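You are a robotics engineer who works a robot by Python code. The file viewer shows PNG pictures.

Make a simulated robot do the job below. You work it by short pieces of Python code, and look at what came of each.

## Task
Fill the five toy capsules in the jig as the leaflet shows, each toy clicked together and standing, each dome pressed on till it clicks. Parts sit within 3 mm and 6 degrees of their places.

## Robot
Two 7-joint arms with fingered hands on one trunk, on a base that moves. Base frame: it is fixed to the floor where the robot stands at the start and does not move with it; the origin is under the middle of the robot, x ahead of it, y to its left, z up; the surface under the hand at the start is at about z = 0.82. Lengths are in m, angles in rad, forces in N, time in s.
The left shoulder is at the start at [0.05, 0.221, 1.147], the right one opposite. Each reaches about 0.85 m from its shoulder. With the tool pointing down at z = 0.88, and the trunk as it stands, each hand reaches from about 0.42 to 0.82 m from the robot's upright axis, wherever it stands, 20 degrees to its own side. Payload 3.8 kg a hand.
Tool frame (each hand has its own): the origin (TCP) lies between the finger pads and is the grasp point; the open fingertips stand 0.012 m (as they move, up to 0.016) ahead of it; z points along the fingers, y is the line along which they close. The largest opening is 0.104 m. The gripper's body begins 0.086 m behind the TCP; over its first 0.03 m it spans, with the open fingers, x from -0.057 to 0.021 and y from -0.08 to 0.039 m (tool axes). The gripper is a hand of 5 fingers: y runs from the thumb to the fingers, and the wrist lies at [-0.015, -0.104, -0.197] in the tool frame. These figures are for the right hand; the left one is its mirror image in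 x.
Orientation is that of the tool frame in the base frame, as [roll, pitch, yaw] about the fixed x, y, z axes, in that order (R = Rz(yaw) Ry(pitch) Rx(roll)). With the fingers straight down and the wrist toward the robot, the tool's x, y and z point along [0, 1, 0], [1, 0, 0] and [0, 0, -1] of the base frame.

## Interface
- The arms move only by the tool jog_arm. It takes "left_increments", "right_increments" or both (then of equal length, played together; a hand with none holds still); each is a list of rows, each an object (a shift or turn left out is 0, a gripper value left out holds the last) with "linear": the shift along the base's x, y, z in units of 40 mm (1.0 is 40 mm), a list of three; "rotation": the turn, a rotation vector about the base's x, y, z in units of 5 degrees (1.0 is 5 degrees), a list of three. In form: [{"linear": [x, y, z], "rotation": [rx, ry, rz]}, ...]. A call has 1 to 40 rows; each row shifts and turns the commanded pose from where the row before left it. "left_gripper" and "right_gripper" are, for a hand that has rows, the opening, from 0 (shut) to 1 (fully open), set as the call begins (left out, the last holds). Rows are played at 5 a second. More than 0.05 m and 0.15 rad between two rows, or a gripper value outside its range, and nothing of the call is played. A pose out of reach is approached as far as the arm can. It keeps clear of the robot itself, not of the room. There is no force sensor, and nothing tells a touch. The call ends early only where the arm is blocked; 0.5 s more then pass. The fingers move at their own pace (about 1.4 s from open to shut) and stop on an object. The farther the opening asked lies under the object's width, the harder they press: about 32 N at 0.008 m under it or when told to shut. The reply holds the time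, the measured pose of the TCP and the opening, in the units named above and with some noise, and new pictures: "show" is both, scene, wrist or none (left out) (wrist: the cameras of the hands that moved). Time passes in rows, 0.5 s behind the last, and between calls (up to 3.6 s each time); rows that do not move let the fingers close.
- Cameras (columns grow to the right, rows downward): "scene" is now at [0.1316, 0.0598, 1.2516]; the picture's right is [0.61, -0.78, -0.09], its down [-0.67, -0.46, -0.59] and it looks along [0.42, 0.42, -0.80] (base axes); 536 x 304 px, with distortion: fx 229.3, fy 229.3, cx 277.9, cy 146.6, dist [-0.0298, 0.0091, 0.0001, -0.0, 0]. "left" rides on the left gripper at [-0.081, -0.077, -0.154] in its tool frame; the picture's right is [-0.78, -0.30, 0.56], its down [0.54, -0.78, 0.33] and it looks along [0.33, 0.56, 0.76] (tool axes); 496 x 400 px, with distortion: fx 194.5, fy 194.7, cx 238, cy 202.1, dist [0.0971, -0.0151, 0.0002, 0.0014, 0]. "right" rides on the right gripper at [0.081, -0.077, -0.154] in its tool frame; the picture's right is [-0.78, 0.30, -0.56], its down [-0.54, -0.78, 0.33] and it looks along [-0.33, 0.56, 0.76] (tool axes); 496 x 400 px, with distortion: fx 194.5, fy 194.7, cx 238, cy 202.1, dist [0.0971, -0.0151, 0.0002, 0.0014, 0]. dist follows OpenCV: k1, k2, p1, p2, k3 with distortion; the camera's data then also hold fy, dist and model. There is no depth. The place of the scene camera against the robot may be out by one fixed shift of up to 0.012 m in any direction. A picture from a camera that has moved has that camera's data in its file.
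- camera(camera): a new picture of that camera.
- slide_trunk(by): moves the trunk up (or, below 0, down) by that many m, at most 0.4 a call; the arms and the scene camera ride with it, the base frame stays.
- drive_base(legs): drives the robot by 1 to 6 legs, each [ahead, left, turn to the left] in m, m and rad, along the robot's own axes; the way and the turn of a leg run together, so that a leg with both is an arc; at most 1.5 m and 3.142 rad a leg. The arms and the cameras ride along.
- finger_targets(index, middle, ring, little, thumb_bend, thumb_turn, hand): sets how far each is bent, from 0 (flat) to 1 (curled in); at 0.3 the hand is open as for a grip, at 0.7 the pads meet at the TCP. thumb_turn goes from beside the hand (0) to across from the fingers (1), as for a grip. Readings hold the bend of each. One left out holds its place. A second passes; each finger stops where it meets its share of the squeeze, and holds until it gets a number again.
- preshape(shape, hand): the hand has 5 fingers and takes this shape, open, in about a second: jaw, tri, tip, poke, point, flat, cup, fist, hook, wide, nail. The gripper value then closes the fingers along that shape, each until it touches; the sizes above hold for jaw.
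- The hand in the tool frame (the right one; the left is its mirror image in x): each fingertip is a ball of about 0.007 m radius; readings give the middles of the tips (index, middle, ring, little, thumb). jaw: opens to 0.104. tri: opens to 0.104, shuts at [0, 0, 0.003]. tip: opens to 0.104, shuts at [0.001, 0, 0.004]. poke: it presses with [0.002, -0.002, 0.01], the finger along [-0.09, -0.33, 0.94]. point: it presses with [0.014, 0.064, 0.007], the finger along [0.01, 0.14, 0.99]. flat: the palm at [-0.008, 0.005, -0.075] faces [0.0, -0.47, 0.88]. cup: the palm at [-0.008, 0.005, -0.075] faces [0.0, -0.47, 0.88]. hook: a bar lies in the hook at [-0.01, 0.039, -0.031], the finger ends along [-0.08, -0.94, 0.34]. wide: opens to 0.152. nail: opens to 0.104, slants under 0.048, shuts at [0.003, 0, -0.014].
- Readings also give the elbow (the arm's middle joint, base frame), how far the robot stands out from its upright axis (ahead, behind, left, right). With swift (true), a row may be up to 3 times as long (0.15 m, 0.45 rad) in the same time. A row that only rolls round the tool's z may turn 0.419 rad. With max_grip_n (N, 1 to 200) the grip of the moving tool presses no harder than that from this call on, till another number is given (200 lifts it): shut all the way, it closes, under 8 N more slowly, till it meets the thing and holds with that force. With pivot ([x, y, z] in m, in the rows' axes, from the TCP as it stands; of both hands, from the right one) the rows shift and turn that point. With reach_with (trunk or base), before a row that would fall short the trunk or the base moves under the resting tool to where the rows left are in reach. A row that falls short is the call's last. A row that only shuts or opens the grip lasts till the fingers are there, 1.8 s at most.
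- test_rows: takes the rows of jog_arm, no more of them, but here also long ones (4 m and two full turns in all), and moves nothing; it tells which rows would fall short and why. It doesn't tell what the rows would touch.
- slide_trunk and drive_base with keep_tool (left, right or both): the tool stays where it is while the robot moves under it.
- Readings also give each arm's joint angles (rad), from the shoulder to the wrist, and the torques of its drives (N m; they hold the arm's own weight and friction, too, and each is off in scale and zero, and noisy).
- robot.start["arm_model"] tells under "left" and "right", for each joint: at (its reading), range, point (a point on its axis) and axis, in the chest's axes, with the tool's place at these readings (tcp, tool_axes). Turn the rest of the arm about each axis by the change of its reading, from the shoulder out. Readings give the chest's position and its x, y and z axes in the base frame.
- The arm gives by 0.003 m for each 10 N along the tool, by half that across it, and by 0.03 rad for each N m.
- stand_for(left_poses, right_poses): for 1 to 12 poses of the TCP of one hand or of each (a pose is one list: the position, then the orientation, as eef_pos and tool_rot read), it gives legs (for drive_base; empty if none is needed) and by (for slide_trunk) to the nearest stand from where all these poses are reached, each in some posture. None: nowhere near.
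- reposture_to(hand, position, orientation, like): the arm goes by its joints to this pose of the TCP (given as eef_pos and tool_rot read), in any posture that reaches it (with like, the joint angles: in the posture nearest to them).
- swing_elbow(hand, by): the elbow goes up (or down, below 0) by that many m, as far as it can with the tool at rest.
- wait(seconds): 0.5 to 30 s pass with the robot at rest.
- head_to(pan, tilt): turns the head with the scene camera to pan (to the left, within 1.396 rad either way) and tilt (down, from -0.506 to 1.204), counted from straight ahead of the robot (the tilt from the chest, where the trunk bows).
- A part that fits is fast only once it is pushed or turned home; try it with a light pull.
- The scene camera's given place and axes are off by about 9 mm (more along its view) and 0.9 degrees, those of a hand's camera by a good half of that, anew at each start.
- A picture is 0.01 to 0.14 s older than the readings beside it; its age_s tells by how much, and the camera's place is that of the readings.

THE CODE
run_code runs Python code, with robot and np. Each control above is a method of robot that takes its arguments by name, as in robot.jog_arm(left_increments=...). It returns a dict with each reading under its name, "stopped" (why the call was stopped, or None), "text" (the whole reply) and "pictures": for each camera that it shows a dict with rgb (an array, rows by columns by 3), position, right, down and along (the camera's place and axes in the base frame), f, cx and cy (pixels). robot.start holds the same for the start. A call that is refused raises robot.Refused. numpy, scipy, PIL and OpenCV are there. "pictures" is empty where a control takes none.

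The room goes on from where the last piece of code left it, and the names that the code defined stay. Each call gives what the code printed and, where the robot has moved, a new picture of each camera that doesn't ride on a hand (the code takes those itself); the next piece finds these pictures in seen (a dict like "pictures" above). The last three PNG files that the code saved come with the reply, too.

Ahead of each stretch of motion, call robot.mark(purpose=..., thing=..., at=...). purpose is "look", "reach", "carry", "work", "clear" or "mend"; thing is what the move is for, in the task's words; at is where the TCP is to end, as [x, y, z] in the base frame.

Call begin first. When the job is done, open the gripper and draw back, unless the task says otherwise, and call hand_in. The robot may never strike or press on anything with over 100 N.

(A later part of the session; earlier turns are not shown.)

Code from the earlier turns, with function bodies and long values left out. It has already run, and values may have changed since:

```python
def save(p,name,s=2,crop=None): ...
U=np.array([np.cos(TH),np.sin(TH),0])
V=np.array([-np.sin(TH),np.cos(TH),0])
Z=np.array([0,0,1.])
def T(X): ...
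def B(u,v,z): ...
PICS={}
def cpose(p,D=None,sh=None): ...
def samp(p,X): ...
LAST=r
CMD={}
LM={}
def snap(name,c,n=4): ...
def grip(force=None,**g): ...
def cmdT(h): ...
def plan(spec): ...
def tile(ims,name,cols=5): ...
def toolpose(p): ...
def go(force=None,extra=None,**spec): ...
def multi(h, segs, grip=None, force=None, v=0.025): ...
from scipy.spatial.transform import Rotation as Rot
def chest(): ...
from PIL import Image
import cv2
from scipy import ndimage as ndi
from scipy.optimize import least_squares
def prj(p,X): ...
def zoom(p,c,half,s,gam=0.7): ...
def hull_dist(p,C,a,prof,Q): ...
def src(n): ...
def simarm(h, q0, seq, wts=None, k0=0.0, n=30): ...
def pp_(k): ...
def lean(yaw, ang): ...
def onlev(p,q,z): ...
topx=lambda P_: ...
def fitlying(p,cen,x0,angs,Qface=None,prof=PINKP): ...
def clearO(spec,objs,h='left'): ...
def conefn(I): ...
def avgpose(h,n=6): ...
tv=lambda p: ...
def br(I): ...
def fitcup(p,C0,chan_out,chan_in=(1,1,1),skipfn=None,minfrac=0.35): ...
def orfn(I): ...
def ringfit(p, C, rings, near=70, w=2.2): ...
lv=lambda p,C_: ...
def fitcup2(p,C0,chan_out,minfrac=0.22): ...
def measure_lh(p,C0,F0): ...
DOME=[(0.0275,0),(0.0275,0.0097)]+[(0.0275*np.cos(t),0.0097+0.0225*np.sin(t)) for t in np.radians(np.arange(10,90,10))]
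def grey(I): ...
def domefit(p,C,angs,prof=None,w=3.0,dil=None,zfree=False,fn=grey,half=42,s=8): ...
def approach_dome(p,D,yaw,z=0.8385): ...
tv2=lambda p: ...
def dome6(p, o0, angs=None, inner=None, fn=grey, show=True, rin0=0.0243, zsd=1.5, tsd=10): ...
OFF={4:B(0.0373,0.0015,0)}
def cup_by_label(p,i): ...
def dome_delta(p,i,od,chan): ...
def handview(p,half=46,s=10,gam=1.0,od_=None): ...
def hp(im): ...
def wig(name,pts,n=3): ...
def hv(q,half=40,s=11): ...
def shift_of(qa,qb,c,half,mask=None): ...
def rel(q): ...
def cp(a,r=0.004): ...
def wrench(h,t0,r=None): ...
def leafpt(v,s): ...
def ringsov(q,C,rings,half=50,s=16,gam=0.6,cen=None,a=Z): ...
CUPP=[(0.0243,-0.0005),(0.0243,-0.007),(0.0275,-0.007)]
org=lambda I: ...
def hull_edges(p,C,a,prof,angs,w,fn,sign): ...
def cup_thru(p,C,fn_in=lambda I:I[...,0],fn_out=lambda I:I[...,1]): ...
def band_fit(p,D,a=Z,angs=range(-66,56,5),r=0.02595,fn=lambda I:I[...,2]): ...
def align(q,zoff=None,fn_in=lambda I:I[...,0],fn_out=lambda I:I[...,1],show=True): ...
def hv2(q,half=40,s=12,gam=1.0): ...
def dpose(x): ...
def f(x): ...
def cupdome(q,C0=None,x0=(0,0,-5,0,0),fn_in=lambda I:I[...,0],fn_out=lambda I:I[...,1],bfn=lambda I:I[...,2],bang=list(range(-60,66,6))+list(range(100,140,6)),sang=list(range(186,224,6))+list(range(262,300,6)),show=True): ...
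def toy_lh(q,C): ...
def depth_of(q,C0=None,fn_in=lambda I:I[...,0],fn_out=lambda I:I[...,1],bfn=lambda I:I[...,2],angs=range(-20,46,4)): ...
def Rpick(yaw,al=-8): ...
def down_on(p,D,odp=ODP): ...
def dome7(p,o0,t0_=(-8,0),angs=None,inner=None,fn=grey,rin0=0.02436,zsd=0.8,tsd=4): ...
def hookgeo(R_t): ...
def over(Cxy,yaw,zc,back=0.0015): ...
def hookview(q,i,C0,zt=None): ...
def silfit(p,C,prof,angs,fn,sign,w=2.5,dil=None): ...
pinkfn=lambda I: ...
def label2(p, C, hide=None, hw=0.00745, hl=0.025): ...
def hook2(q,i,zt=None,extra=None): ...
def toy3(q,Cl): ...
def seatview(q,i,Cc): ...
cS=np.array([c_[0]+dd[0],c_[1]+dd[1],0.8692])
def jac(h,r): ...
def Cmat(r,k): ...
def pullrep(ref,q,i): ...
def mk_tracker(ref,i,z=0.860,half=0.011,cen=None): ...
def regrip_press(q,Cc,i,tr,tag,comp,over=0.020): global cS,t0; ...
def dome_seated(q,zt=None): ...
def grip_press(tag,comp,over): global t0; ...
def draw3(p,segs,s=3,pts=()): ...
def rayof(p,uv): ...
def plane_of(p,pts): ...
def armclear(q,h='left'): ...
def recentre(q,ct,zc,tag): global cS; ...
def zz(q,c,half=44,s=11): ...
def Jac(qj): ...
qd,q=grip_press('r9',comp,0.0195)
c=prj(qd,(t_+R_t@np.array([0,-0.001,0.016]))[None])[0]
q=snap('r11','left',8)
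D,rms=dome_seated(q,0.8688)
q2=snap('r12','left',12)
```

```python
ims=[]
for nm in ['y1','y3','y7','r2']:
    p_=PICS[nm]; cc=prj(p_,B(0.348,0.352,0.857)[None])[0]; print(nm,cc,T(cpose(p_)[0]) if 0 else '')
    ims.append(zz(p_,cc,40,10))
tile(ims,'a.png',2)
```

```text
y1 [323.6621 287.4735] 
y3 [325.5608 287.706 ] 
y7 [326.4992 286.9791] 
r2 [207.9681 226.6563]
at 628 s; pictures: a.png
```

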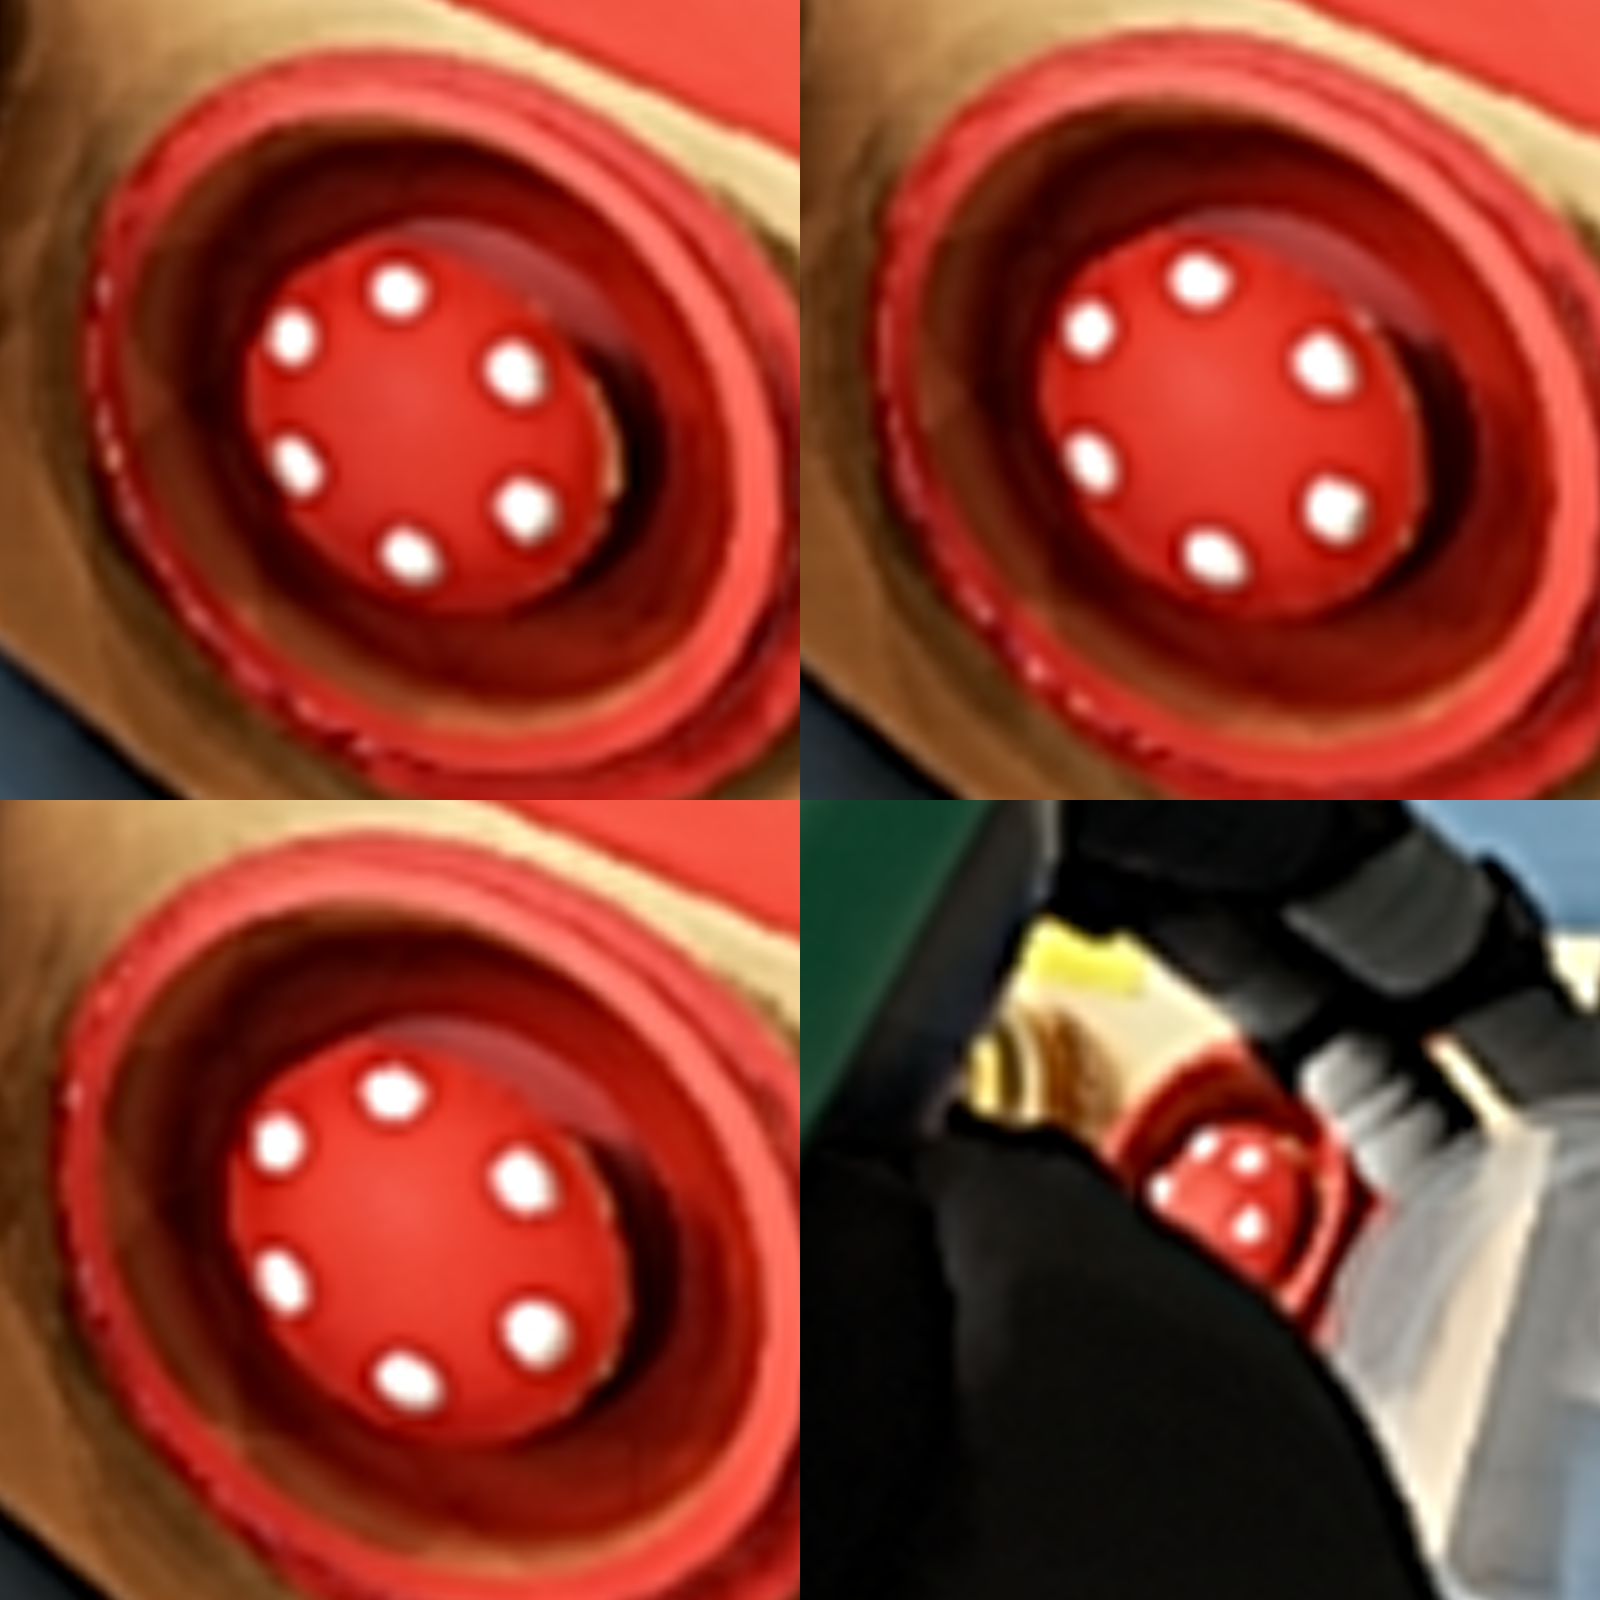

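```python
def bp(p,uv,z):
    # back-project pixel with corrected pose by numeric inversion
    X=B(0.348,0.352,z)
    s_=least_squares(lambda x:prj(p,(X+B(x[0],x[1],0)/1000)[None])[0]-uv,[0.,0.]); return X+B(*s_.x,0)/1000
def dots(p,C0):
    g=np.arange(-0.013,0.013001,0.0001); us,vs=np.meshgrid(g,g,indexing='xy')
    I=samp(p,C0+us[...,None]*U+vs[...,None]*V)[0].astype(np.float32); w=I[...,1]*0.5+I[...,2]*0.5
    w=cv2.GaussianBlur(w,(0,0),6)-cv2.GaussianBlur(w,(0,0),22)
    mx=(w==ndi.maximum_filter(w,35))&(np.hypot(us,vs)<0.0115)&(np.hypot(us,vs)>0.004)
    idx=np.argwhere(mx); idx=idx[np.argsort(-w[mx])][:6]
    P_=np.array([C0+g[j]*U+g[i]*V for i,j in idx]); return prj(p,P_)
def lipfit(p,C,thru):
    C=C.copy()
    for w in (2.5,1.8,1.4):
        if thru:
            red=lambda I:I[...,0]-0.5*(I[...,1]+I[...,2])
            Q1=hull_edges(p,C,Z,[(0.0212,0)],list(range(-60,50,5))+list(range(150,240,5)),w,red,1)
            Q2=hull_edges(p,C,Z,[(0.0243,0)],list(range(150,240,5)),w,red,-1)
        else:
            Q1=hull_edges(p,C,Z,[(0.0212,0)],range(0,360,6),w,lambda I:I[...,0]-0.5*I[...,1],1); Q2=Q1[:0]
        f=lambda x:np.r_[hull_dist(p,C+B(x[0],x[1],0)/1000,Z,[(0.0212+x[2]/1000,0)],Q1),hull_dist(p,C+B(x[0],x[1],0)/1000,Z,[(0.0243,0)],Q2) if len(Q2) else [],x[2]*0.5]
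        s_=least_squares(f,[0.,0,0],loss='soft_l1',f_scale=0.3,jac='3-point'); C=C+B(s_.x[0],s_.x[1],0)/1000
    return C,s_.fun.std(),s_.x[2]
RES={}
for nm,thru in (('y1',0),('y3',0),('y7',0),('r4',1),('r7',1),('r8a',1),('r9b',1),('r10',1),('r12',1)):
    p_=PICS[nm]; C0=label2(p_,LM['l0'])[0]+OFF[0]; C0[2]=0.857
    zl=0.857+(0.006 if nm=='r10' else 0); C0[2]=zl
    C,rms,dr=lipfit(p_,C0,thru); uv=dots(p_,C+Z*0.006)
    o={}
    for dz in (0.004,0.006,0.008,0.010):
        P_=np.array([bp(p_,x,zl+dz) for x in uv]); m=P_.mean(0); o[dz]=(T(m-C)[:2]*1000).round(2).tolist()
    rr=np.linalg.norm(P_-m,axis=1)*1000
    print(nm,T(C)[:2],round(rms,2),round(dr,2),o,rr.round(1)); RES[nm]=(C,uv)
```

```text
y1 [0.3478 0.3521] 0.22 -0.23 {0.004: [0.86, 1.28], 0.006: [0.62, 1.65], 0.008: [0.37, 2.02], 0.01: [0.12, 2.4]} [8.5 8.6 8.6 8.5 8.7 8.4]
y3 [0.3475 0.352 ] 0.24 -0.15 {0.004: [0.78, 1.28], 0.006: [0.55, 1.63], 0.008: [0.32, 1.99], 0.01: [0.09, 2.35]} [8.6 8.6 8.6 8.6 8.6 8.7]
y7 [0.3487 0.3521] 0.22 0.15 {0.004: [0.79, 1.33], 0.006: [0.55, 1.68], 0.008: [0.31, 2.04], 0.01: [0.06, 2.39]} [8.7 8.7 8.8 8.8 8.6 8.6]
r4 [0.3479 0.3507] 0.37 -0.4 {0.004: [1.43, 0.39], 0.006: [1.15, 1.62], 0.008: [0.87, 2.84], 0.01: [0.58, 4.07]} [10.   6.9  8.6  7.1  4.2  9.3]
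r7 [0.3479 0.3525] 0.46 -0.25 {0.004: [0.96, 0.79], 0.006: [0.68, 2.0], 0.008: [0.41, 3.21], 0.01: [0.13, 4.42]} [9.  8.3 7.6 9.4 8.1 4.1]
r8a [0.3487 0.3514] 0.37 -0.36 {0.004: [1.08, 1.25], 0.006: [0.82, 2.52], 0.008: [0.55, 3.78], 0.01: [0.29, 5.05]} [8.9 8.5 7.7 9.  7.9 4.9]
r9b [0.3488 0.3519] 0.42 -0.28 {0.004: [1.13, 1.31], 0.006: [0.87, 2.57], 0.008: [0.6, 3.83], 0.01: [0.34, 5.09]} [9.3 7.7 8.5 8.9 8.1 4.7]
r10 [0.3499 0.3497] 0.53 -0.22 {0.004: [-0.7, 1.01], 0.006: [-0.95, 2.3], 0.008: [-1.2, 3.59], 0.01: [-1.45, 4.88]} [7.5 8.3 7.  9.3 5.8 3.6]
r12 [0.3505 0.3507] 0.39 -0.04 {0.004: [0.71, 2.71], 0.006: [0.45, 3.98], 0.008: [0.19, 5.24], 0.01: [-0.08, 6.51]} [8.1 7.9 4.7 2.8]
at 628 s; pictures: none, as the robot has not moved
```

```python
def refine(p,uv):
    out=[]
    g=p['rgb'].astype(float); w=0.5*(g[...,1]+g[...,2]); w=ndi.gaussian_filter(w,0.7)-ndi.gaussian_filter(w,2.5)
    for x in uv:
        d=np.arange(-1.5,1.51,0.05); a,b=np.meshgrid(d,d); I=ndi.map_coordinates(w,[x[1]+b,x[0]+a],order=3); k=np.unravel_index(I.argmax(),I.shape); out.append([x[0]+a[k],x[1]+b[k]])
    return np.array(out)
S={'r12':[(439,375),(354,443),(349,567),(441,622),(534,550),(533,423)],'r8a':[(438,362),(345,422),(338,545),(424,607),(522,545),(519,418)]}
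ims=[]
for nm in ('r8a','r12'):
    p_=PICS[nm]; uv=refine(p_,np.array(S[nm])/13-36+c); C=RES[nm][0]; RES[nm]=(C,uv)
    Dd,rms=dome_seated(p_,toolpose(p_)[0][2]-(0 if nm=='r8a' else 0.0015)*0+0.0); 
    for dz in (0.002,0.003,0.004,0.005,0.006):
        P_=np.array([bp(p_,x,0.857+dz) for x in uv]); m=P_.mean(0); print(nm,dz,(T(m-C)[:2]*1000).round(2),(np.linalg.norm(P_-m,axis=1)*1000).round(1))
    for zr in (0.850,0.851,0.852):
        D_,r_,Q=band_fit(p_,np.r_[C[:2],zr],angs=range(-56,52,4),fn=lambda I:I.mean(-1)*0.3+I.min(-1)); print('  rim z',zr,(T(D_-C)[:2]*1000).round(2))
    qq=dict(p_); g=p_['rgb'].astype(np.float32); qq['rgb']=g+1.0*(g-cv2.GaussianBlur(g,(0,0),1.3))
    im=ringsov(qq,C,[(21.2,0),(24.3,0)],half=36,s=13,gam=0.9,cen=c)
    for x in (uv-c+36)*13: cv2.circle(im,tuple(np.round(x).astype(int).tolist()),3,(0,255,0),-1)
    ims.append(im)
for nm in ('y3','y7'):
    p_=PICS[nm]; C,uv=RES[nm]
    for dz in (0.002,0.003,0.004,0.005):
        P_=np.array([bp(p_,x,0.857+dz) for x in uv]); m=P_.mean(0); print(nm,dz,(T(m-C)[:2]*1000).round(2),(np.linalg.norm(P_-m,axis=1)*1000).mean().round(2))
tile(ims,'a.png',2)
```

```text
r8a 0.002 [1.04 0.9 ] [9.  8.9 9.1 9.3 9.2 8.7]
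r8a 0.003 [0.91 1.52] [8.9 8.8 9.  9.2 9.1 8.6]
r8a 0.004 [0.78 2.15] [8.9 8.8 9.  9.2 9.1 8.6]
r8a 0.005 [0.65 2.78] [8.8 8.7 8.9 9.1 9.  8.5]
r8a 0.006 [0.52 3.41] [8.8 8.7 8.9 9.1 9.  8.5]
  rim z 0.85 [ 0.13 -0.93]
  rim z 0.851 [ 0.1  -0.46]
  rim z 0.852 [0.07 0.01]
r12 0.002 [0.93 2.77] [9.2 9.  9.  9.4 8.9 9.2]
r12 0.003 [0.79 3.4 ] [9.1 8.9 8.9 9.3 8.9 9.1]
r12 0.004 [0.66 4.02] [9.  8.8 8.9 9.3 8.8 9.1]
r12 0.005 [0.53 4.64] [9.  8.8 8.8 9.2 8.8 9. ]
r12 0.006 [0.4  5.27] [8.9 8.7 8.8 9.2 8.7 9. ]
  rim z 0.85 [-0.47 -1.02]
  rim z 0.851 [-0.49 -0.55]
  rim z 0.852 [-0.53 -0.08]
y3 0.002 [1.01 0.92] 9.05
y3 0.003 [0.9 1.1] 8.99
y3 0.004 [0.78 1.28] 8.94
y3 0.005 [0.67 1.45] 8.88
y7 0.002 [1.04 0.97] 9.15
y7 0.003 [0.92 1.15] 9.1
y7 0.004 [0.79 1.33] 9.04
y7 0.005 [0.67 1.51] 8.99
at 628 s; pictures: a.png
```

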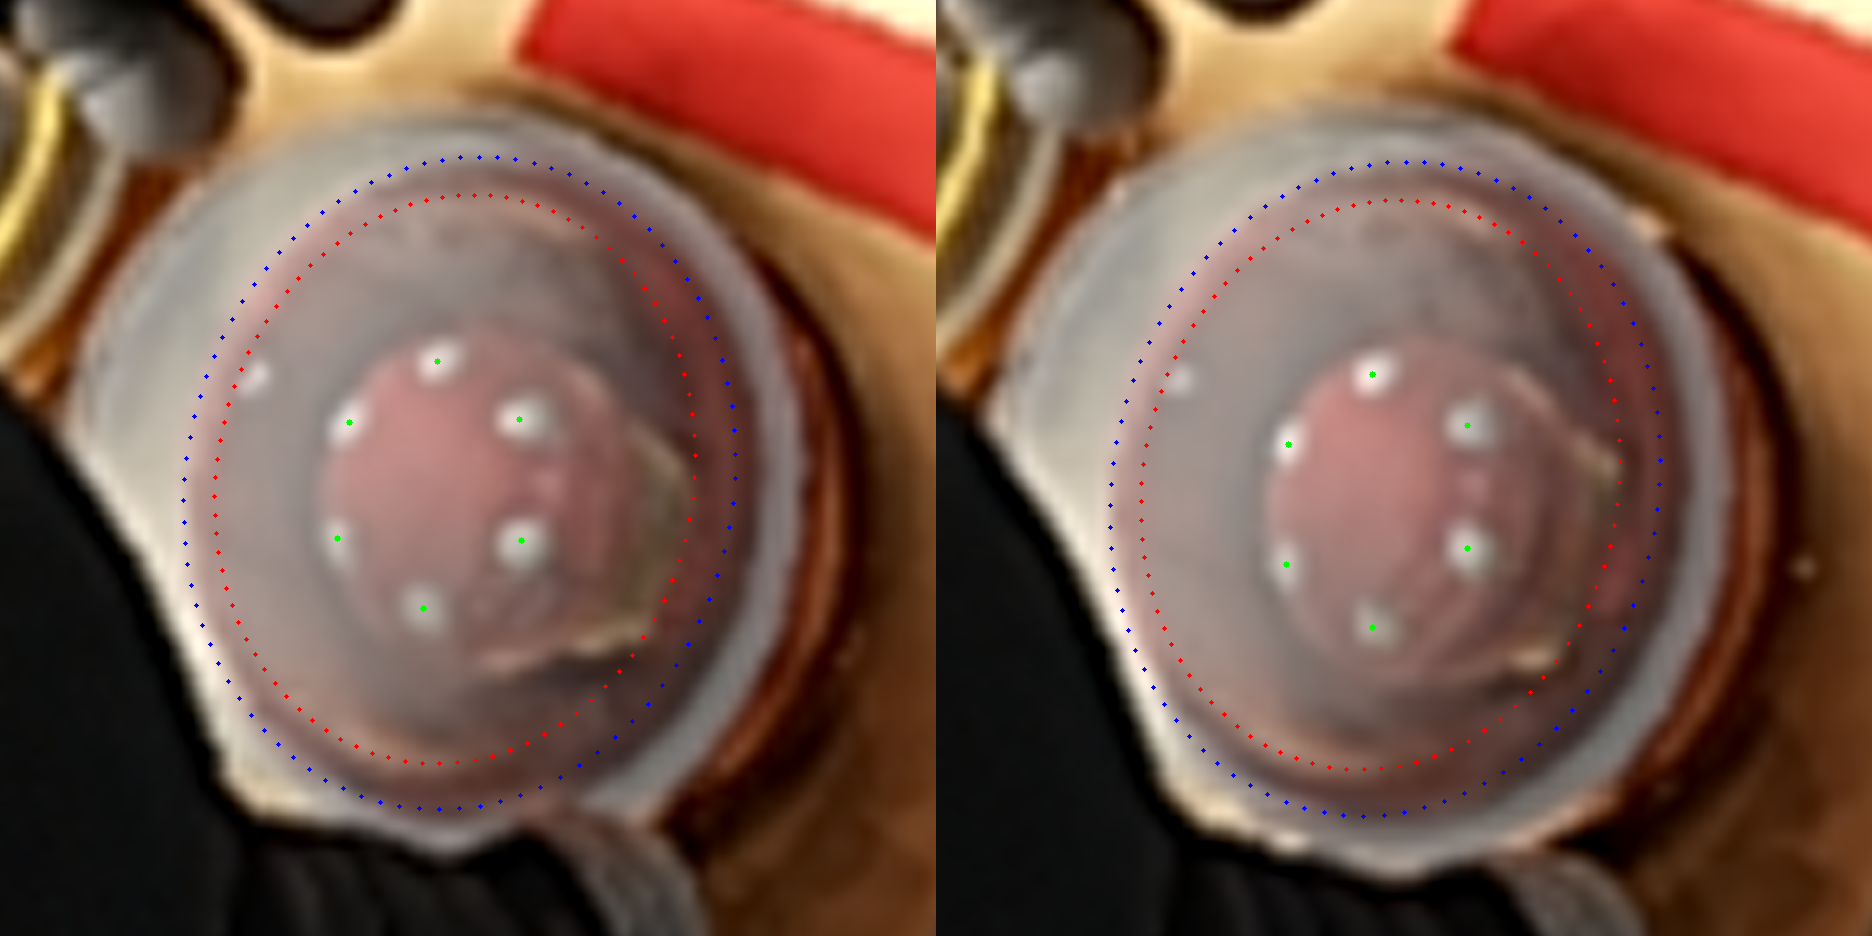

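```python
def lipecc(ref,q,cc):
    # shift of the lip/rim ring (toy and fingers masked out), in px
    half=40; s=4
    A,_=zoom(ref,cc,half,s,1.0); Bq,_=zoom(q,cc,half,s,1.0)
    yy,xx=np.mgrid[0:2*half*s,0:2*half*s]/s-half; rr=np.hypot(xx/21.0,yy/24.5); an=np.degrees(np.arctan2(yy,xx))
    m=((rr>0.80)&(rr<1.04)&(((an>-75)&(an<45))|(an>150)|(an<-140))).astype(np.uint8)
    f=lambda I:(I[...,0].astype(np.float32)-0.5*I[...,1]-0.5*I[...,2])
    W=np.eye(2,3,dtype=np.float32); cc_,W=cv2.findTransformECC(f(A),f(Bq),W,cv2.MOTION_TRANSLATION,(3,100,1e-6),m,3); return W[:,2]/s,cc_
ref=PICS['r8a']; uv0=RES['r8a'][1]; cl=prj(ref,RES['r8a'][0][None])[0]
for nm,g0 in (('r9b',(0.2,0.2)),('r9c',(-1.9,-0.6)),('r10',(-0.9,0.1)),('r12',(0.6,1.0))):
    p_=PICS[nm]; uv=refine(p_,refine(p_,uv0+g0)); dl,cc_=lipecc(ref,p_,cl); dt=(uv-uv0).mean(0)
    X0=bp(ref,uv0.mean(0),0.859); X1=bp(ref,uv0.mean(0)+dt-dl,0.859)
    print(nm,'toy',dt.round(2),'lip',dl.round(2),round(cc_,3),'relative mm',(T(X1-X0)[:2]*1000).round(2))
print(CUPP,DOME)
print([T(v).round(4) for v in OFF.values()])
```

```text
Traceback (most recent call last):
  File "code434", line 11, in <module>
    p_=PICS[nm]; uv=refine(p_,refine(p_,uv0+g0)); dl,cc_=lipecc(ref,p_,cl); dt=(uv-uv0).mean(0)
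                                                         ~~~~~~^^^^^^^^^^^
  File "code434", line 8, in lipecc
    W=np.eye(2,3,dtype=np.float32); cc_,W=cv2.findTransformECC(f(A),f(Bq),W,cv2.MOTION_TRANSLATION,(3,100,1e-6),m,3); return W[:,2]/s,cc_
                                          ~~~~~~~~~~~~~~~~~~~~^^^^^^^^^^^^^^^^^^^^^^^^^^^^^^^^^^^^^^^^^^^^^^^^^^^^^^
cv2.error: OpenCV(4.12.0) /io/opencv/modules/video/src/ecc.cpp:393: error: (-210:Unsupported format or combination of formats) Images must have 8uC1 or 32fC1 type in function 'findTransformECC'
at 628 s; pictures: none, as the robot has not moved
```

```python
def lipecc(ref,q,cc):
    half=40; s=4
    A,_=zoom(ref,cc,half,s,1.0); Bq,_=zoom(q,cc,half,s,1.0)
    yy,xx=np.mgrid[0:2*half*s,0:2*half*s]/s-half; rr=np.hypot(xx/21.0,yy/24.5); an=np.degrees(np.arctan2(yy,xx))
    m=((rr>0.80)&(rr<1.04)&(((an>-75)&(an<45))|(an>150)|(an<-140))).astype(np.uint8)
    def f(I):
        I=I.astype(np.float32); g=(I[...,0]-0.5*I[...,1]-0.5*I[...,2])/(I.mean(-1)+20); return (g-cv2.GaussianBlur(g,(0,0),12)).astype(np.float32)
    W=np.eye(2,3,dtype=np.float32); cc_,W=cv2.findTransformECC(f(A),f(Bq),W,cv2.MOTION_TRANSLATION,(3,100,1e-6),m,3); return W[:,2]/s,cc_
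for nm,g0 in (('r9b',(0.2,0.2)),('r9c',(-1.9,-0.6)),('r10',(-0.9,0.1)),('r12',(0.6,1.0))):
    p_=PICS[nm]; uv=refine(p_,refine(p_,uv0+g0)); dl,cc_=lipecc(ref,p_,cl); dt=(uv-uv0).mean(0)
    X0=bp(ref,uv0.mean(0),0.859); X1=bp(ref,uv0.mean(0)+dt-dl,0.859)
    print(nm,'toy',dt.round(2),'lip',dl.round(2),round(cc_,3),'relative mm',(T(X1-X0)[:2]*1000).round(2))
print(CUPP,DOME)
print([T(v).round(4) for v in OFF.values()])
```

```text
r9b toy [0.22 0.42] lip [0.33 0.18] 0.974 relative mm [0.26 0.01]
r9c toy [-2.01 -0.42] lip [-1.79 -0.59] 0.801 relative mm [ 0.24 -0.14]
r10 toy [-0.9   0.31] lip [-0.92 -0.01] 0.877 relative mm [0.26 0.18]
r12 toy [0.65 1.19] lip [-0.81 -0.12] 0.899 relative mm [0.34 2.13]
[(0.0243, -0.0005), (0.0243, -0.007), (0.0275, -0.007)] [(0.0275, 0), (0.0275, 0.0097), (np.float64(0.02708221320783572), np.float64(0.013607083997505933)), (np.float64(0.025841547071612483), np.float64(0.017395453224827547)), (np.float64(0.023815698604072063), np.float64(0.020949999999999996)), (np.float64(0.021066222185771897), np.float64(0.02416272121794713)), (np.float64(0.017676659266379832), np.float64(0.026935999970177003)), (np.float64(0.013750000000000004), np.float64(0.029185571585149866)), (np.float64(0.009405553941455893), np.float64(0.030843083967682938)), (np.float64(0.004775324885840587), np.float64(0.03185817444277468))]
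[array([0.0373, 0.0015, 0.    ]), array([ 0.0364, -0.0003,  0.    ]), array([ 0.0375, -0.0002,  0.    ]), array([0.0385, 0.0005, 0.    ]), array([ 0.038 , -0.0004,  0.    ])]
at 628 s; pictures: none, as the robot has not moved
```

```python
e=np.array([-0.42,-0.91,0]); e/=np.linalg.norm(e); eB=B(*e); axB=np.cross(Z,eB)
R0=CMD['left'][1].copy(); c0=cmdT('left').copy(); print(c0)
def Rt_(th): return Rot.from_rotvec(axB*np.radians(th)).as_matrix()@R0
for P0 in ((0.355,0.385,0.940),(0.355,0.41,0.94)):
  for th in (5,15,25,35):
    spec=dict(left=dict(wps=[(c0[0],c0[1],0.915),P0],R=Rt_(th),v=0.02,blend=0.02,rs=(0.45,1)))
    rows=plan(spec)['left'][0]; d=0.045
    rows=rows+[{'linear':[float(x) for x in eB*d/0.04]},{'linear':[float(x) for x in -eB*d/0.04]}]
    t=robot.test_rows(left_increments=rows)['text']; print(P0,th,t.split('\n')[0][:200])
c_,Rc=chest(); st_=None
print(LAST['left_joint angles'], LAST['left_elbow'])
```

```text
[0.3478 0.3484 0.8697]
(0.355, 0.385, 0.94) 5 every row is in reach
(0.355, 0.385, 0.94) 15 every row is in reach
(0.355, 0.385, 0.94) 25 every row is in reach
(0.355, 0.385, 0.94) 35 every row is in reach
(0.355, 0.41, 0.94) 5 every row is in reach
(0.355, 0.41, 0.94) 15 every row is in reach
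(0.355, 0.41, 0.94) 25 every row is in reach
(0.355, 0.41, 0.94) 35 every row is in reach
[-0.075, 0.524, 0.026, 2.166, 0.541, -1.306, 0.04] [0.354, 0.8363, 0.9666]
at 628 s; pictures: scene
```

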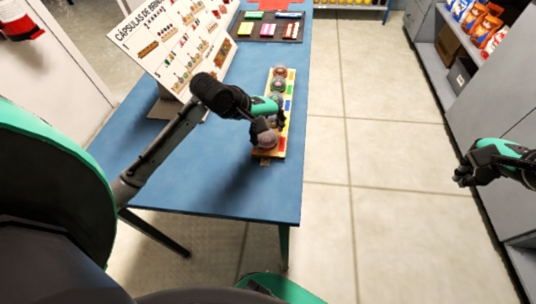

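```python
robot.mark(purpose='mend',thing='red capsule: ease the mushroom back to the middle',at=[float(x) for x in B(0.355,0.41,0.94)])
grip(force=7,left=0)
m0=snap('m0','left',8)
P0=(0.355,0.41,0.94)
go(left=dict(wps=[(c0[0],c0[1],0.915),P0],R=Rt_(8),v=0.014,blend=0.02,rs=(0.45,1)))
m1=snap('m1','left',10)
tile([zz(m0,c,36,13),zz(m1,c,36,13)],'a.png',2)
def toyrel(q,seed=None,ref_=None):
    global uvL
    ref_=ref_ or ref
    seed=uvL if seed is None else seed
    uv=refine(q,refine(q,seed)); dl,cc_=lipecc(ref,q,cl); dt=(uv-uv0).mean(0); uvL=uv
    X0=bp(ref,uv0.mean(0),0.859); X1=bp(ref,uv0.mean(0)+dt-dl,0.859); r=T(X1-X0)[:2]*1000
    print(q['name'],'toy',dt.round(2),'lip',dl.round(2),round(cc_,3),'offset mm',(r+[1.04,0.93]).round(2),'spread',(uv-uv0-dt).std().round(2)); return r+[1.04,0.93]
uvL=RES['r12'][1].copy(); toyrel(m0); toyrel(m1)
```

```text
left T [0.3485 0.3503 0.8692] yaw -125.8 tilt [-0.03 -0.02] w 0.0458 q [-0.075, 0.524, 0.026, 2.166, 0.541, -1.306, 0.04] t 629.6 ('err', array([ 0.8,  1.9, -0.5]))
   tips [[-0.0084, 0.0277, 0.0037], [0.0094, 0.0277, 0.0033], [-0.0001, -0.0348, 0.0027]]
left T [0.3539 0.4125 0.9391] yaw -125.8 tilt [3.02 7.21] w 0.0439 q [-0.024, 0.578, 0.075, 2.4, 0.658, -1.679, 0.194] t 632.2 ('err', array([-1.1,  2.5, -0.9]))
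m0 toy [1.55 2.62] lip [0.45 1.64] 0.939 offset mm [1.29 2.53] spread 0.42
m1 toy [3.13 2.66] lip [-2.05 -0.42] 0.501 offset mm [0.95 7.6 ] spread 1.99
at 632 s; pictures: scene, a.png
```

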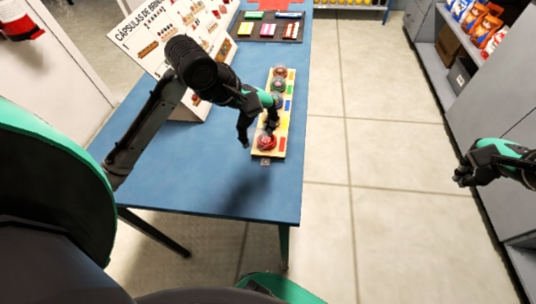

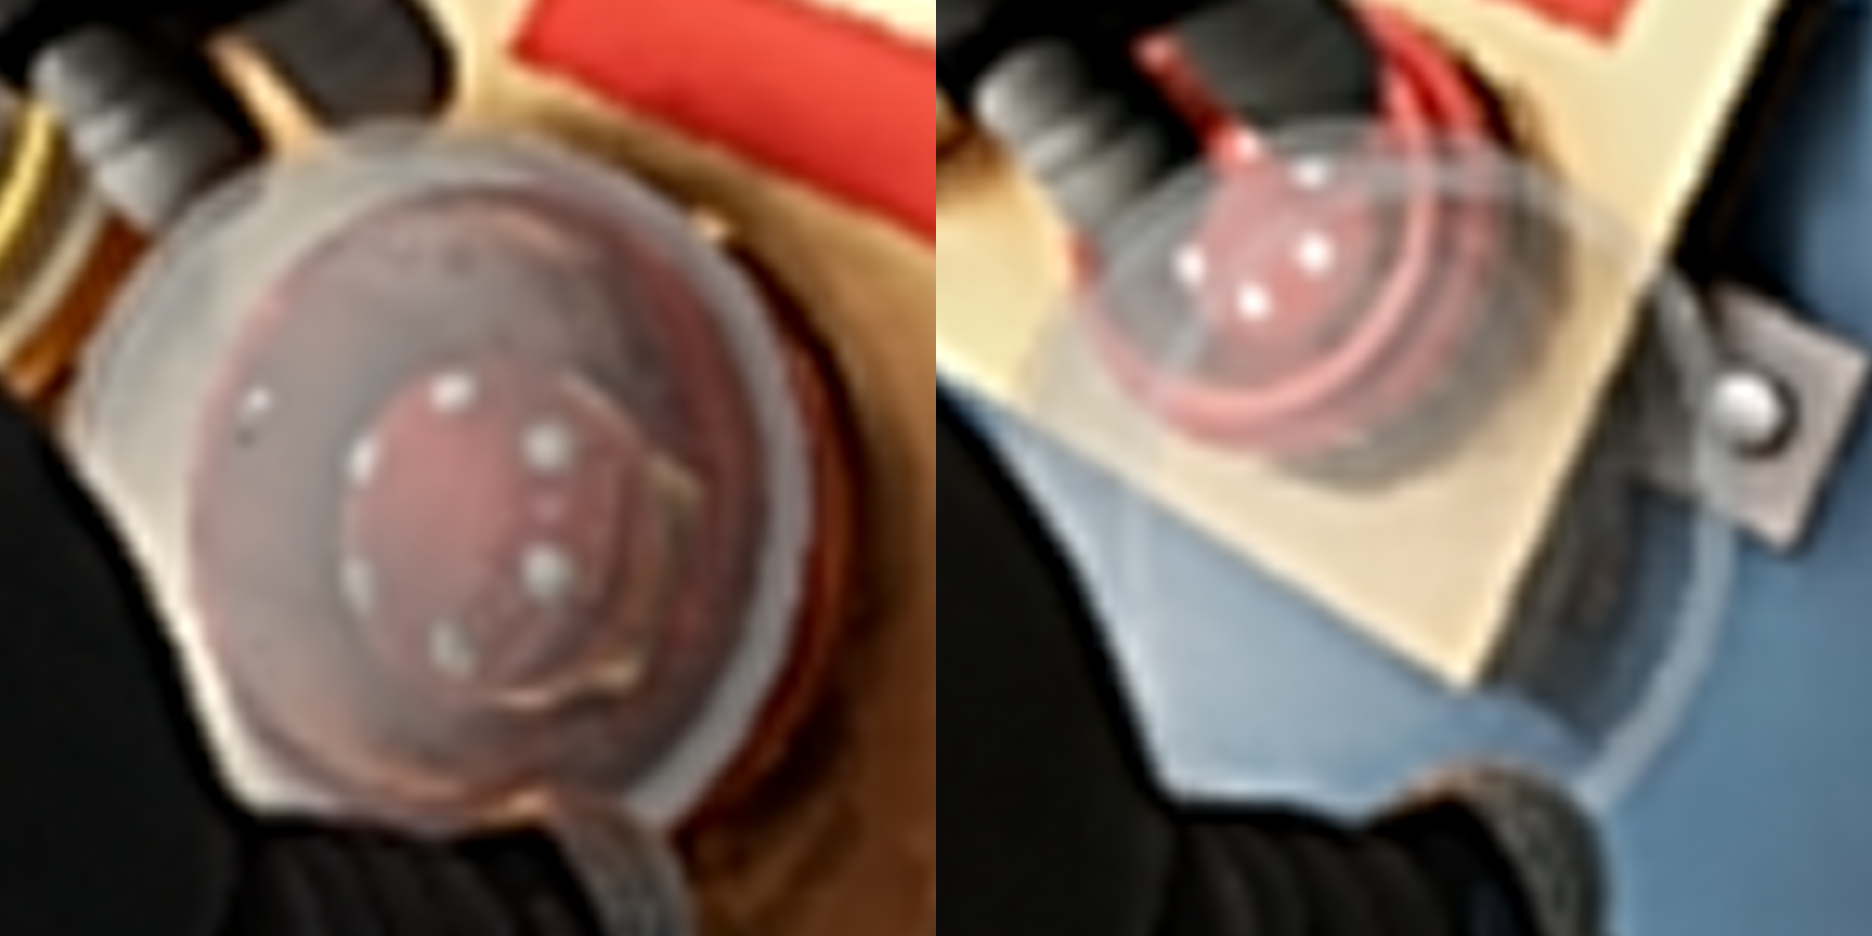

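```python
ks=list(PICS.keys()); print(ks[-130:])
save(m1,'a.png',2)
```

```text
['no', 'np', 'snp', 'q1', 'q2', 'q3', 'q4', 'q5', 'r1', 'r2', 'r3', 'r4', 'r5', 'r6', 'r7', 'r8', 'r9', 'ra', 'rb', 'rc', 'rd', 're', 'rf', 'rg', 'rh', 's1', 's2', 's3', 's4', 's5', 's6', 's7', 's8', 's9', 'sa', 'sb', 'sc', 'sd', 'se', 'd1a', 'd1b', 'd1c', 'd1d', 'd1e', 'sd1e', 'e1', 'e2', 'e3', 'e4', 'e5', 'e6', 'e7', 'e8', 'n1s', 'w1', 'w2', 'w3', 'w4', 'w5', 'w6', 'w7', 'w8', 'w9', 'w9b', 'x1', 'x2', 'x3', 'x4', 'x5', 'x6', 'x7', 'x7b', 'x8', 'x9', 'xa', 'xb', 'xc', 'xd', 'xe', 'xf', 'xg', 'd2a', 'd2b', 'd2c', 'd2d', 'g1', 'g2', 'g3', 'g4', 'g5', 'g6', 'g7', 'g8', 'g9', 'ga', 'd3a', 'd3b', 'd3d', 'b1', 'b2', 'b3', 'b4', 'b5a', 'b5b', 'b5c', 'b6', 'b7', 'sb7', 'd5a', 'd5b', 'd5d', 'y1', 'y2', 'y3', 'y4', 'y5a', 'y5b', 'y5c', 'y6', 'y6x', 'y7', 'r0', 'r8a', 'r9b', 'r9c', 'r10', 'r11', 'r12', 'm0', 'm1']
at 632 s; pictures: a.png
```

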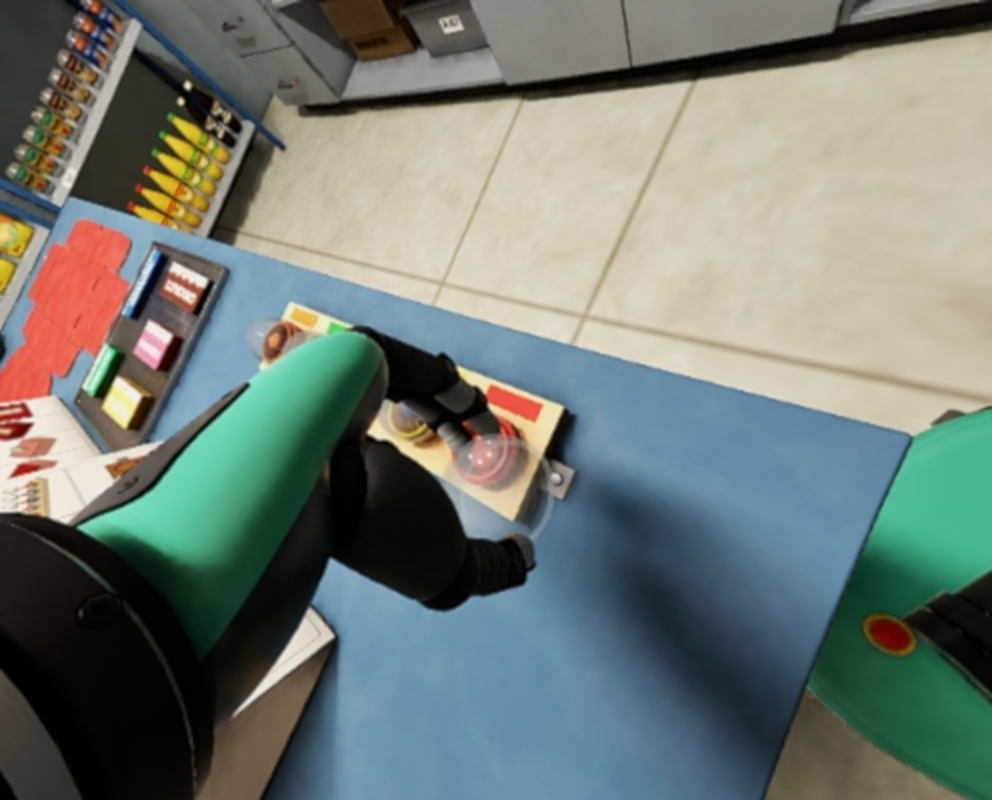

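```python
def strip(p,dz=0.0175):
    t_,R_t=toolpose(p); D0=t_+R_t@np.array([-0.0003,-0.0015,dz])
    D,rms,Q=band_fit(p,D0,angs=range(-56,44,4),fn=lambda I:I.mean(-1)*0.3+I.min(-1))
    o=cpose(p)[0]; d=o-D; a0=np.arctan2(d[1],d[0]); rs=np.arange(0.012,0.0335,0.00005)
    an=a0+np.radians(np.arange(-60,60.1,0.5))
    X=D+rs[None,:,None]*np.stack([np.cos(an),np.sin(an),0*an],1)[:,None,:]
    I=samp(p,X)[0]
    return I,rs,D,rms,an-a0
sets={'o':['xb','xc','xd','xe','xf','xg'],'g':['g5','g6','g7','g8','g9','ga'],'b':['b4','b5a','b5b','b5c','b6','b7'],'y':['y4','y5a','y5b','y5c','y6','y7'],'r':['r8a','r9b','r9c','r10','r12','m0']}
rows=[]
for k,nms in sets.items():
    ims=[]
    for nm in nms:
        p_=PICS[nm]; t_,R_t=toolpose(p_); cc=prj(p_,(t_+R_t@np.array([0,-0.001,0.016]))[None])[0]
        im=zz(p_,cc,40,4).copy(); cv2.putText(im,'%s z%.4f'%(nm,t_[2]),(4,16),0,0.55,(255,255,255),2); ims.append(im)
    rows+=ims
tile(rows,'a.png',6)
```

```text
at 632 s; pictures: a.png
```

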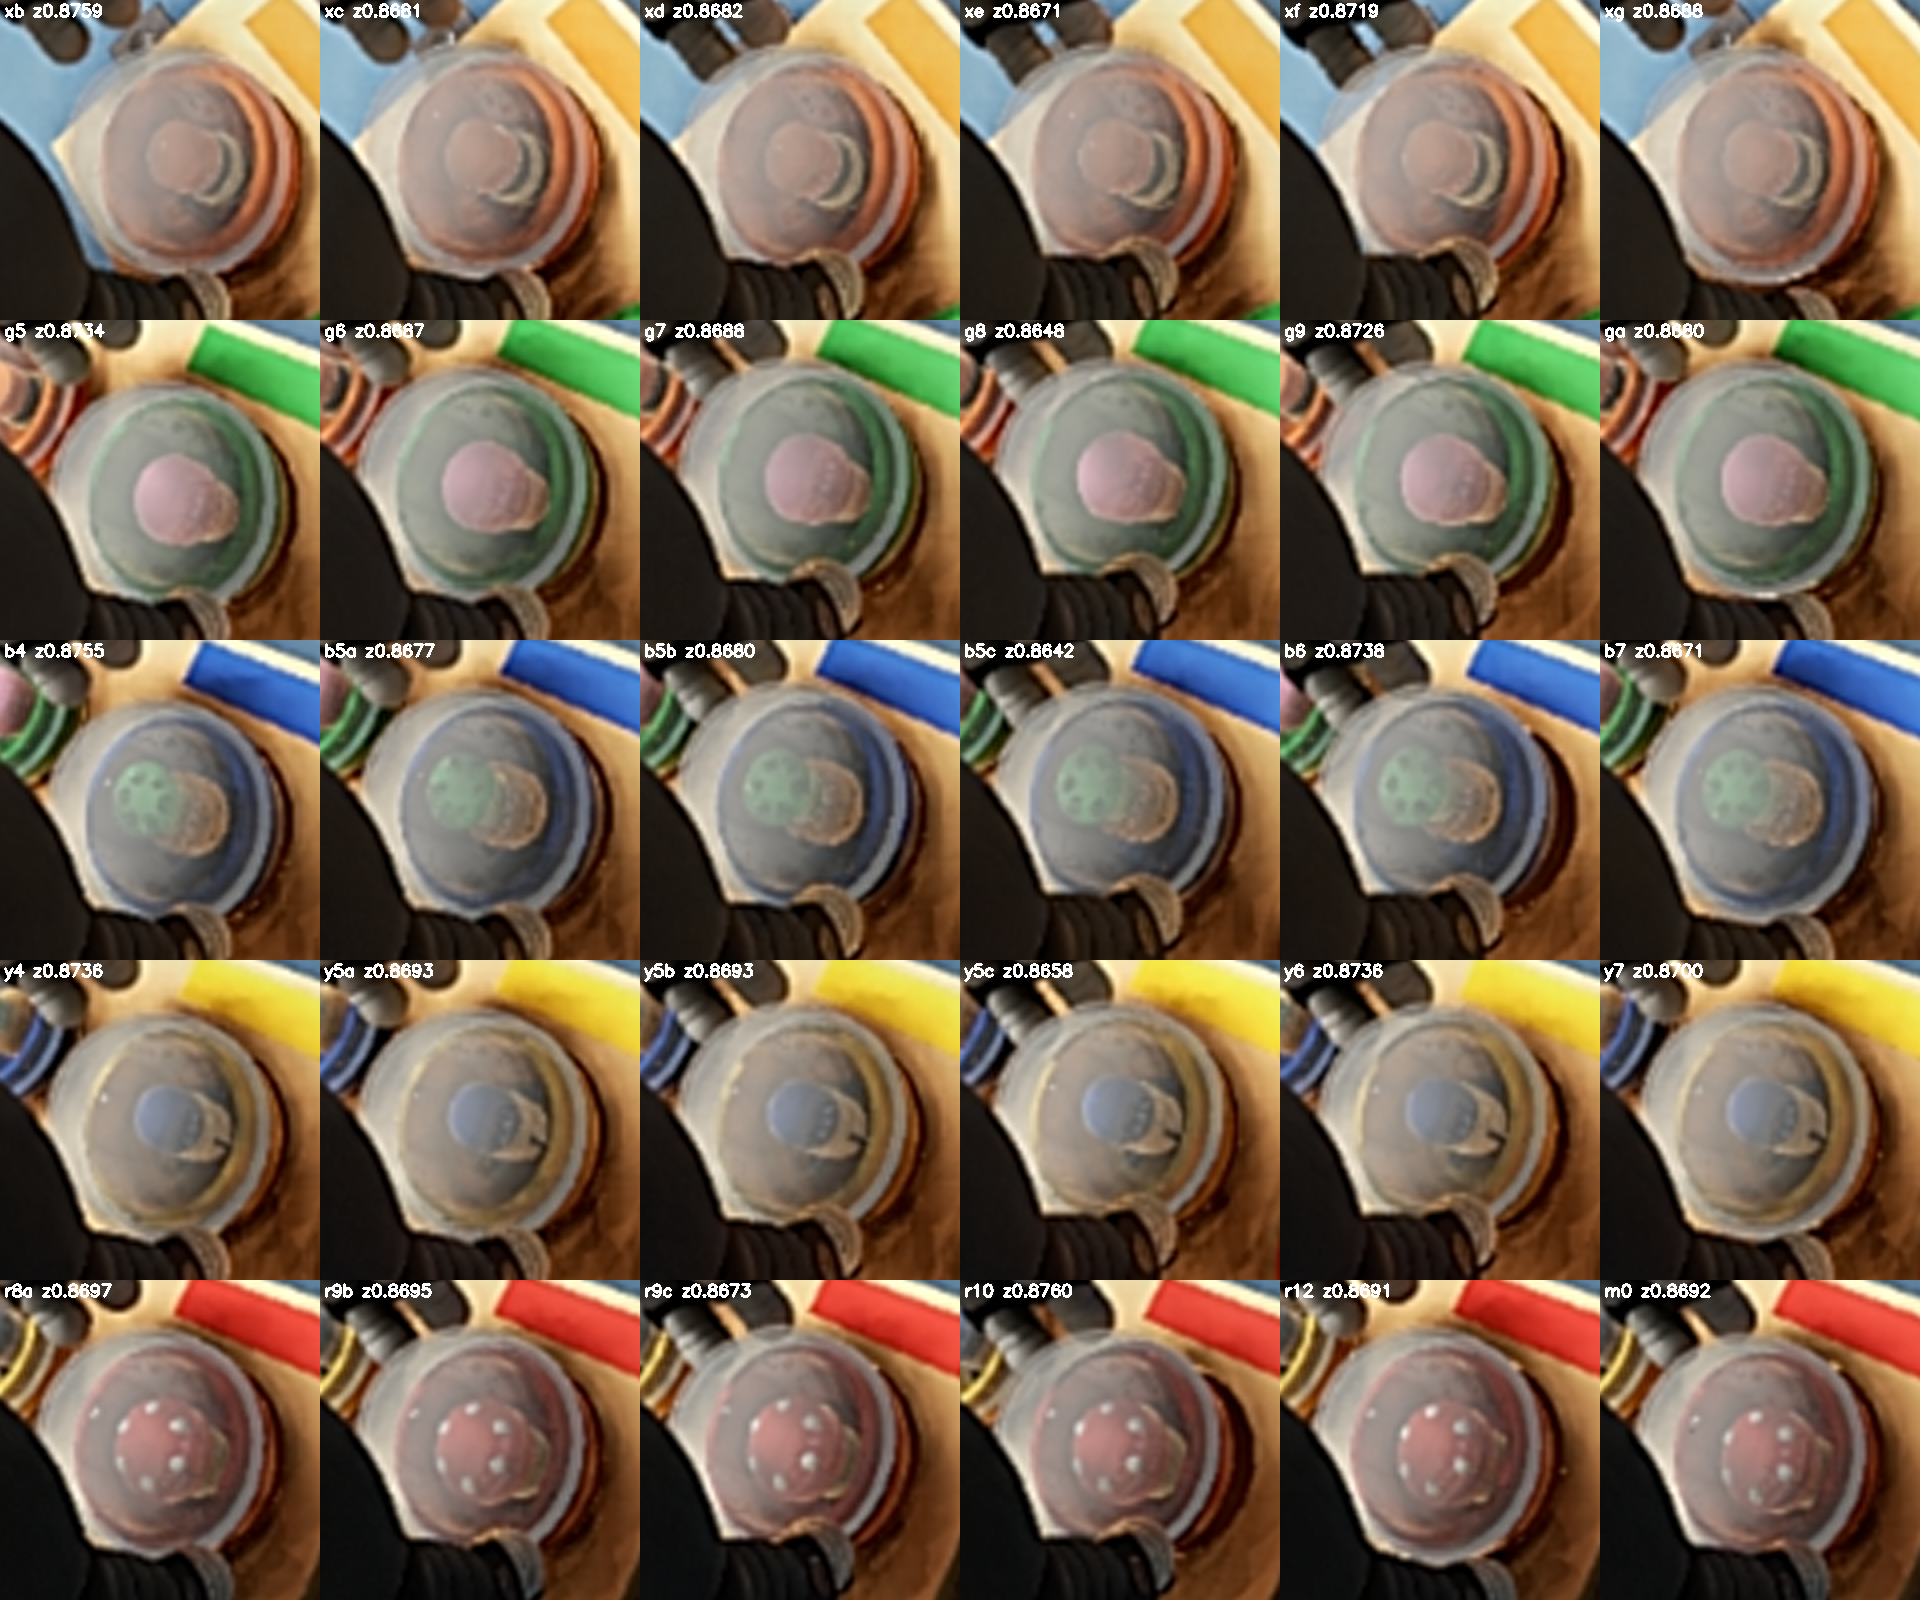

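```python
def ecc(ref,q,cc,mask_fn,feat,half=42,s=4,init=(0,0)):
    A,_=zoom(ref,cc,half,s,1.0); Bq,_=zoom(q,cc,half,s,1.0)
    yy,xx=np.mgrid[0:2*half*s,0:2*half*s]/s-half
    m=mask_fn(xx,yy).astype(np.uint8)
    def f(I):
        g=feat(I.astype(np.float32)); return (g-cv2.GaussianBlur(g,(0,0),14)).astype(np.float32)
    W=np.array([[1,0,init[0]*s],[0,1,init[1]*s]],np.float32); cc_,W=cv2.findTransformECC(f(A),f(Bq),W,cv2.MOTION_TRANSLATION,(3,100,1e-6),m,3); return W[:,2]/s,cc_
def prof(p):
    I,rs,D,rms,an=strip(p); m=abs(an)<np.radians(25); return I[m].mean(0),rs,D
W_=1900; Hh=330; canvas=np.full((Hh*5,W_,3),255,np.uint8)
cols=[(0,0,0),(120,120,120),(0,0,255),(255,0,0),(0,160,0),(255,0,255)]
for r_,(k,nms) in enumerate(sets.items()):
    for j,nm in enumerate(nms):
        P_,rs,D=prof(PICS[nm])
        ch={'o':P_[:,0]-P_[:,2],'g':P_[:,1]-P_[:,0],'b':P_[:,2]-P_[:,0],'y':P_[:,1]-P_[:,2],'r':P_[:,0]-P_[:,1]}[k]/(P_.mean(1)+10)
        g=ndi.gaussian_filter1d(ch,6,order=1); m=(rs>0.0155)&(rs<0.0205); e1=rs[m][np.argmax(g[m])]
        L=P_.min(1); gl=ndi.gaussian_filter1d(L,6,order=1); m2=(rs>0.023)&(rs<0.026); m3=(rs>0.026)&(rs<0.029)
        print(nm,'lip inner %.2f  rim in %.2f out %.2f'%(e1*1000,rs[m2][np.argmax(gl[m2])]*1000,rs[m3][np.argmin(gl[m3])]*1000))
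        xs=((rs-0.012)/0.0215*(W_-20)+10); ys=Hh*(r_+1)-40-ch*330
        cv2.polylines(canvas,[np.c_[xs,ys].astype(np.int32)],False,cols[j],2); cv2.putText(canvas,nm,(10+70*j,Hh*r_+20),0,0.7,cols[j],2)
for rr in range(12,34):
    x_=int((rr/1000-0.012)/0.0215*(W_-20)+10); cv2.line(canvas,(x_,0),(x_,Hh*5),(210,210,210),1); cv2.putText(canvas,str(rr),(x_,Hh*5-5),0,0.6,(0,0,0),1)
Image.fromarray(canvas).save('a.png')
```

```text
xb lip inner 19.15  rim in 24.60 out 27.20
xc lip inner 17.30  rim in 24.30 out 27.50
xd lip inner 17.45  rim in 24.30 out 27.50
xe lip inner 17.40  rim in 24.35 out 27.45
xf lip inner 17.50  rim in 24.45 out 27.50
xg lip inner 17.10  rim in 24.30 out 27.45
g5 lip inner 18.80  rim in 24.35 out 27.35
g6 lip inner 18.45  rim in 24.35 out 27.45
g7 lip inner 18.60  rim in 24.40 out 27.50
g8 lip inner 18.30  rim in 24.45 out 27.45
g9 lip inner 18.10  rim in 24.40 out 27.40
ga lip inner 17.65  rim in 24.30 out 27.50
b4 lip inner 17.75  rim in 24.30 out 27.40
b5a lip inner 17.45  rim in 24.30 out 27.45
b5b lip inner 17.80  rim in 24.30 out 27.50
b5c lip inner 16.85  rim in 24.30 out 27.35
b6 lip inner 17.00  rim in 24.30 out 27.30
b7 lip inner 16.60  rim in 24.25 out 27.45
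y4 lip inner 17.50  rim in 24.30 out 27.35
y5a lip inner 17.20  rim in 24.25 out 27.35
y5b lip inner 17.50  rim in 24.30 out 27.45
y5c lip inner 16.90  rim in 24.30 out 27.30
y6 lip inner 17.10  rim in 24.35 out 27.30
y7 lip inner 16.70  rim in 24.30 out 27.40
r8a lip inner 18.70  rim in 24.30 out 27.45
r9b lip inner 19.30  rim in 24.30 out 27.45
r9c lip inner 18.95  rim in 24.45 out 27.45
r10 lip inner 19.25  rim in 24.35 out 27.45
r12 lip inner 18.60  rim in 24.35 out 27.50
m0 lip inner 18.65  rim in 24.30 out 27.50
at 632 s; pictures: a.png
```

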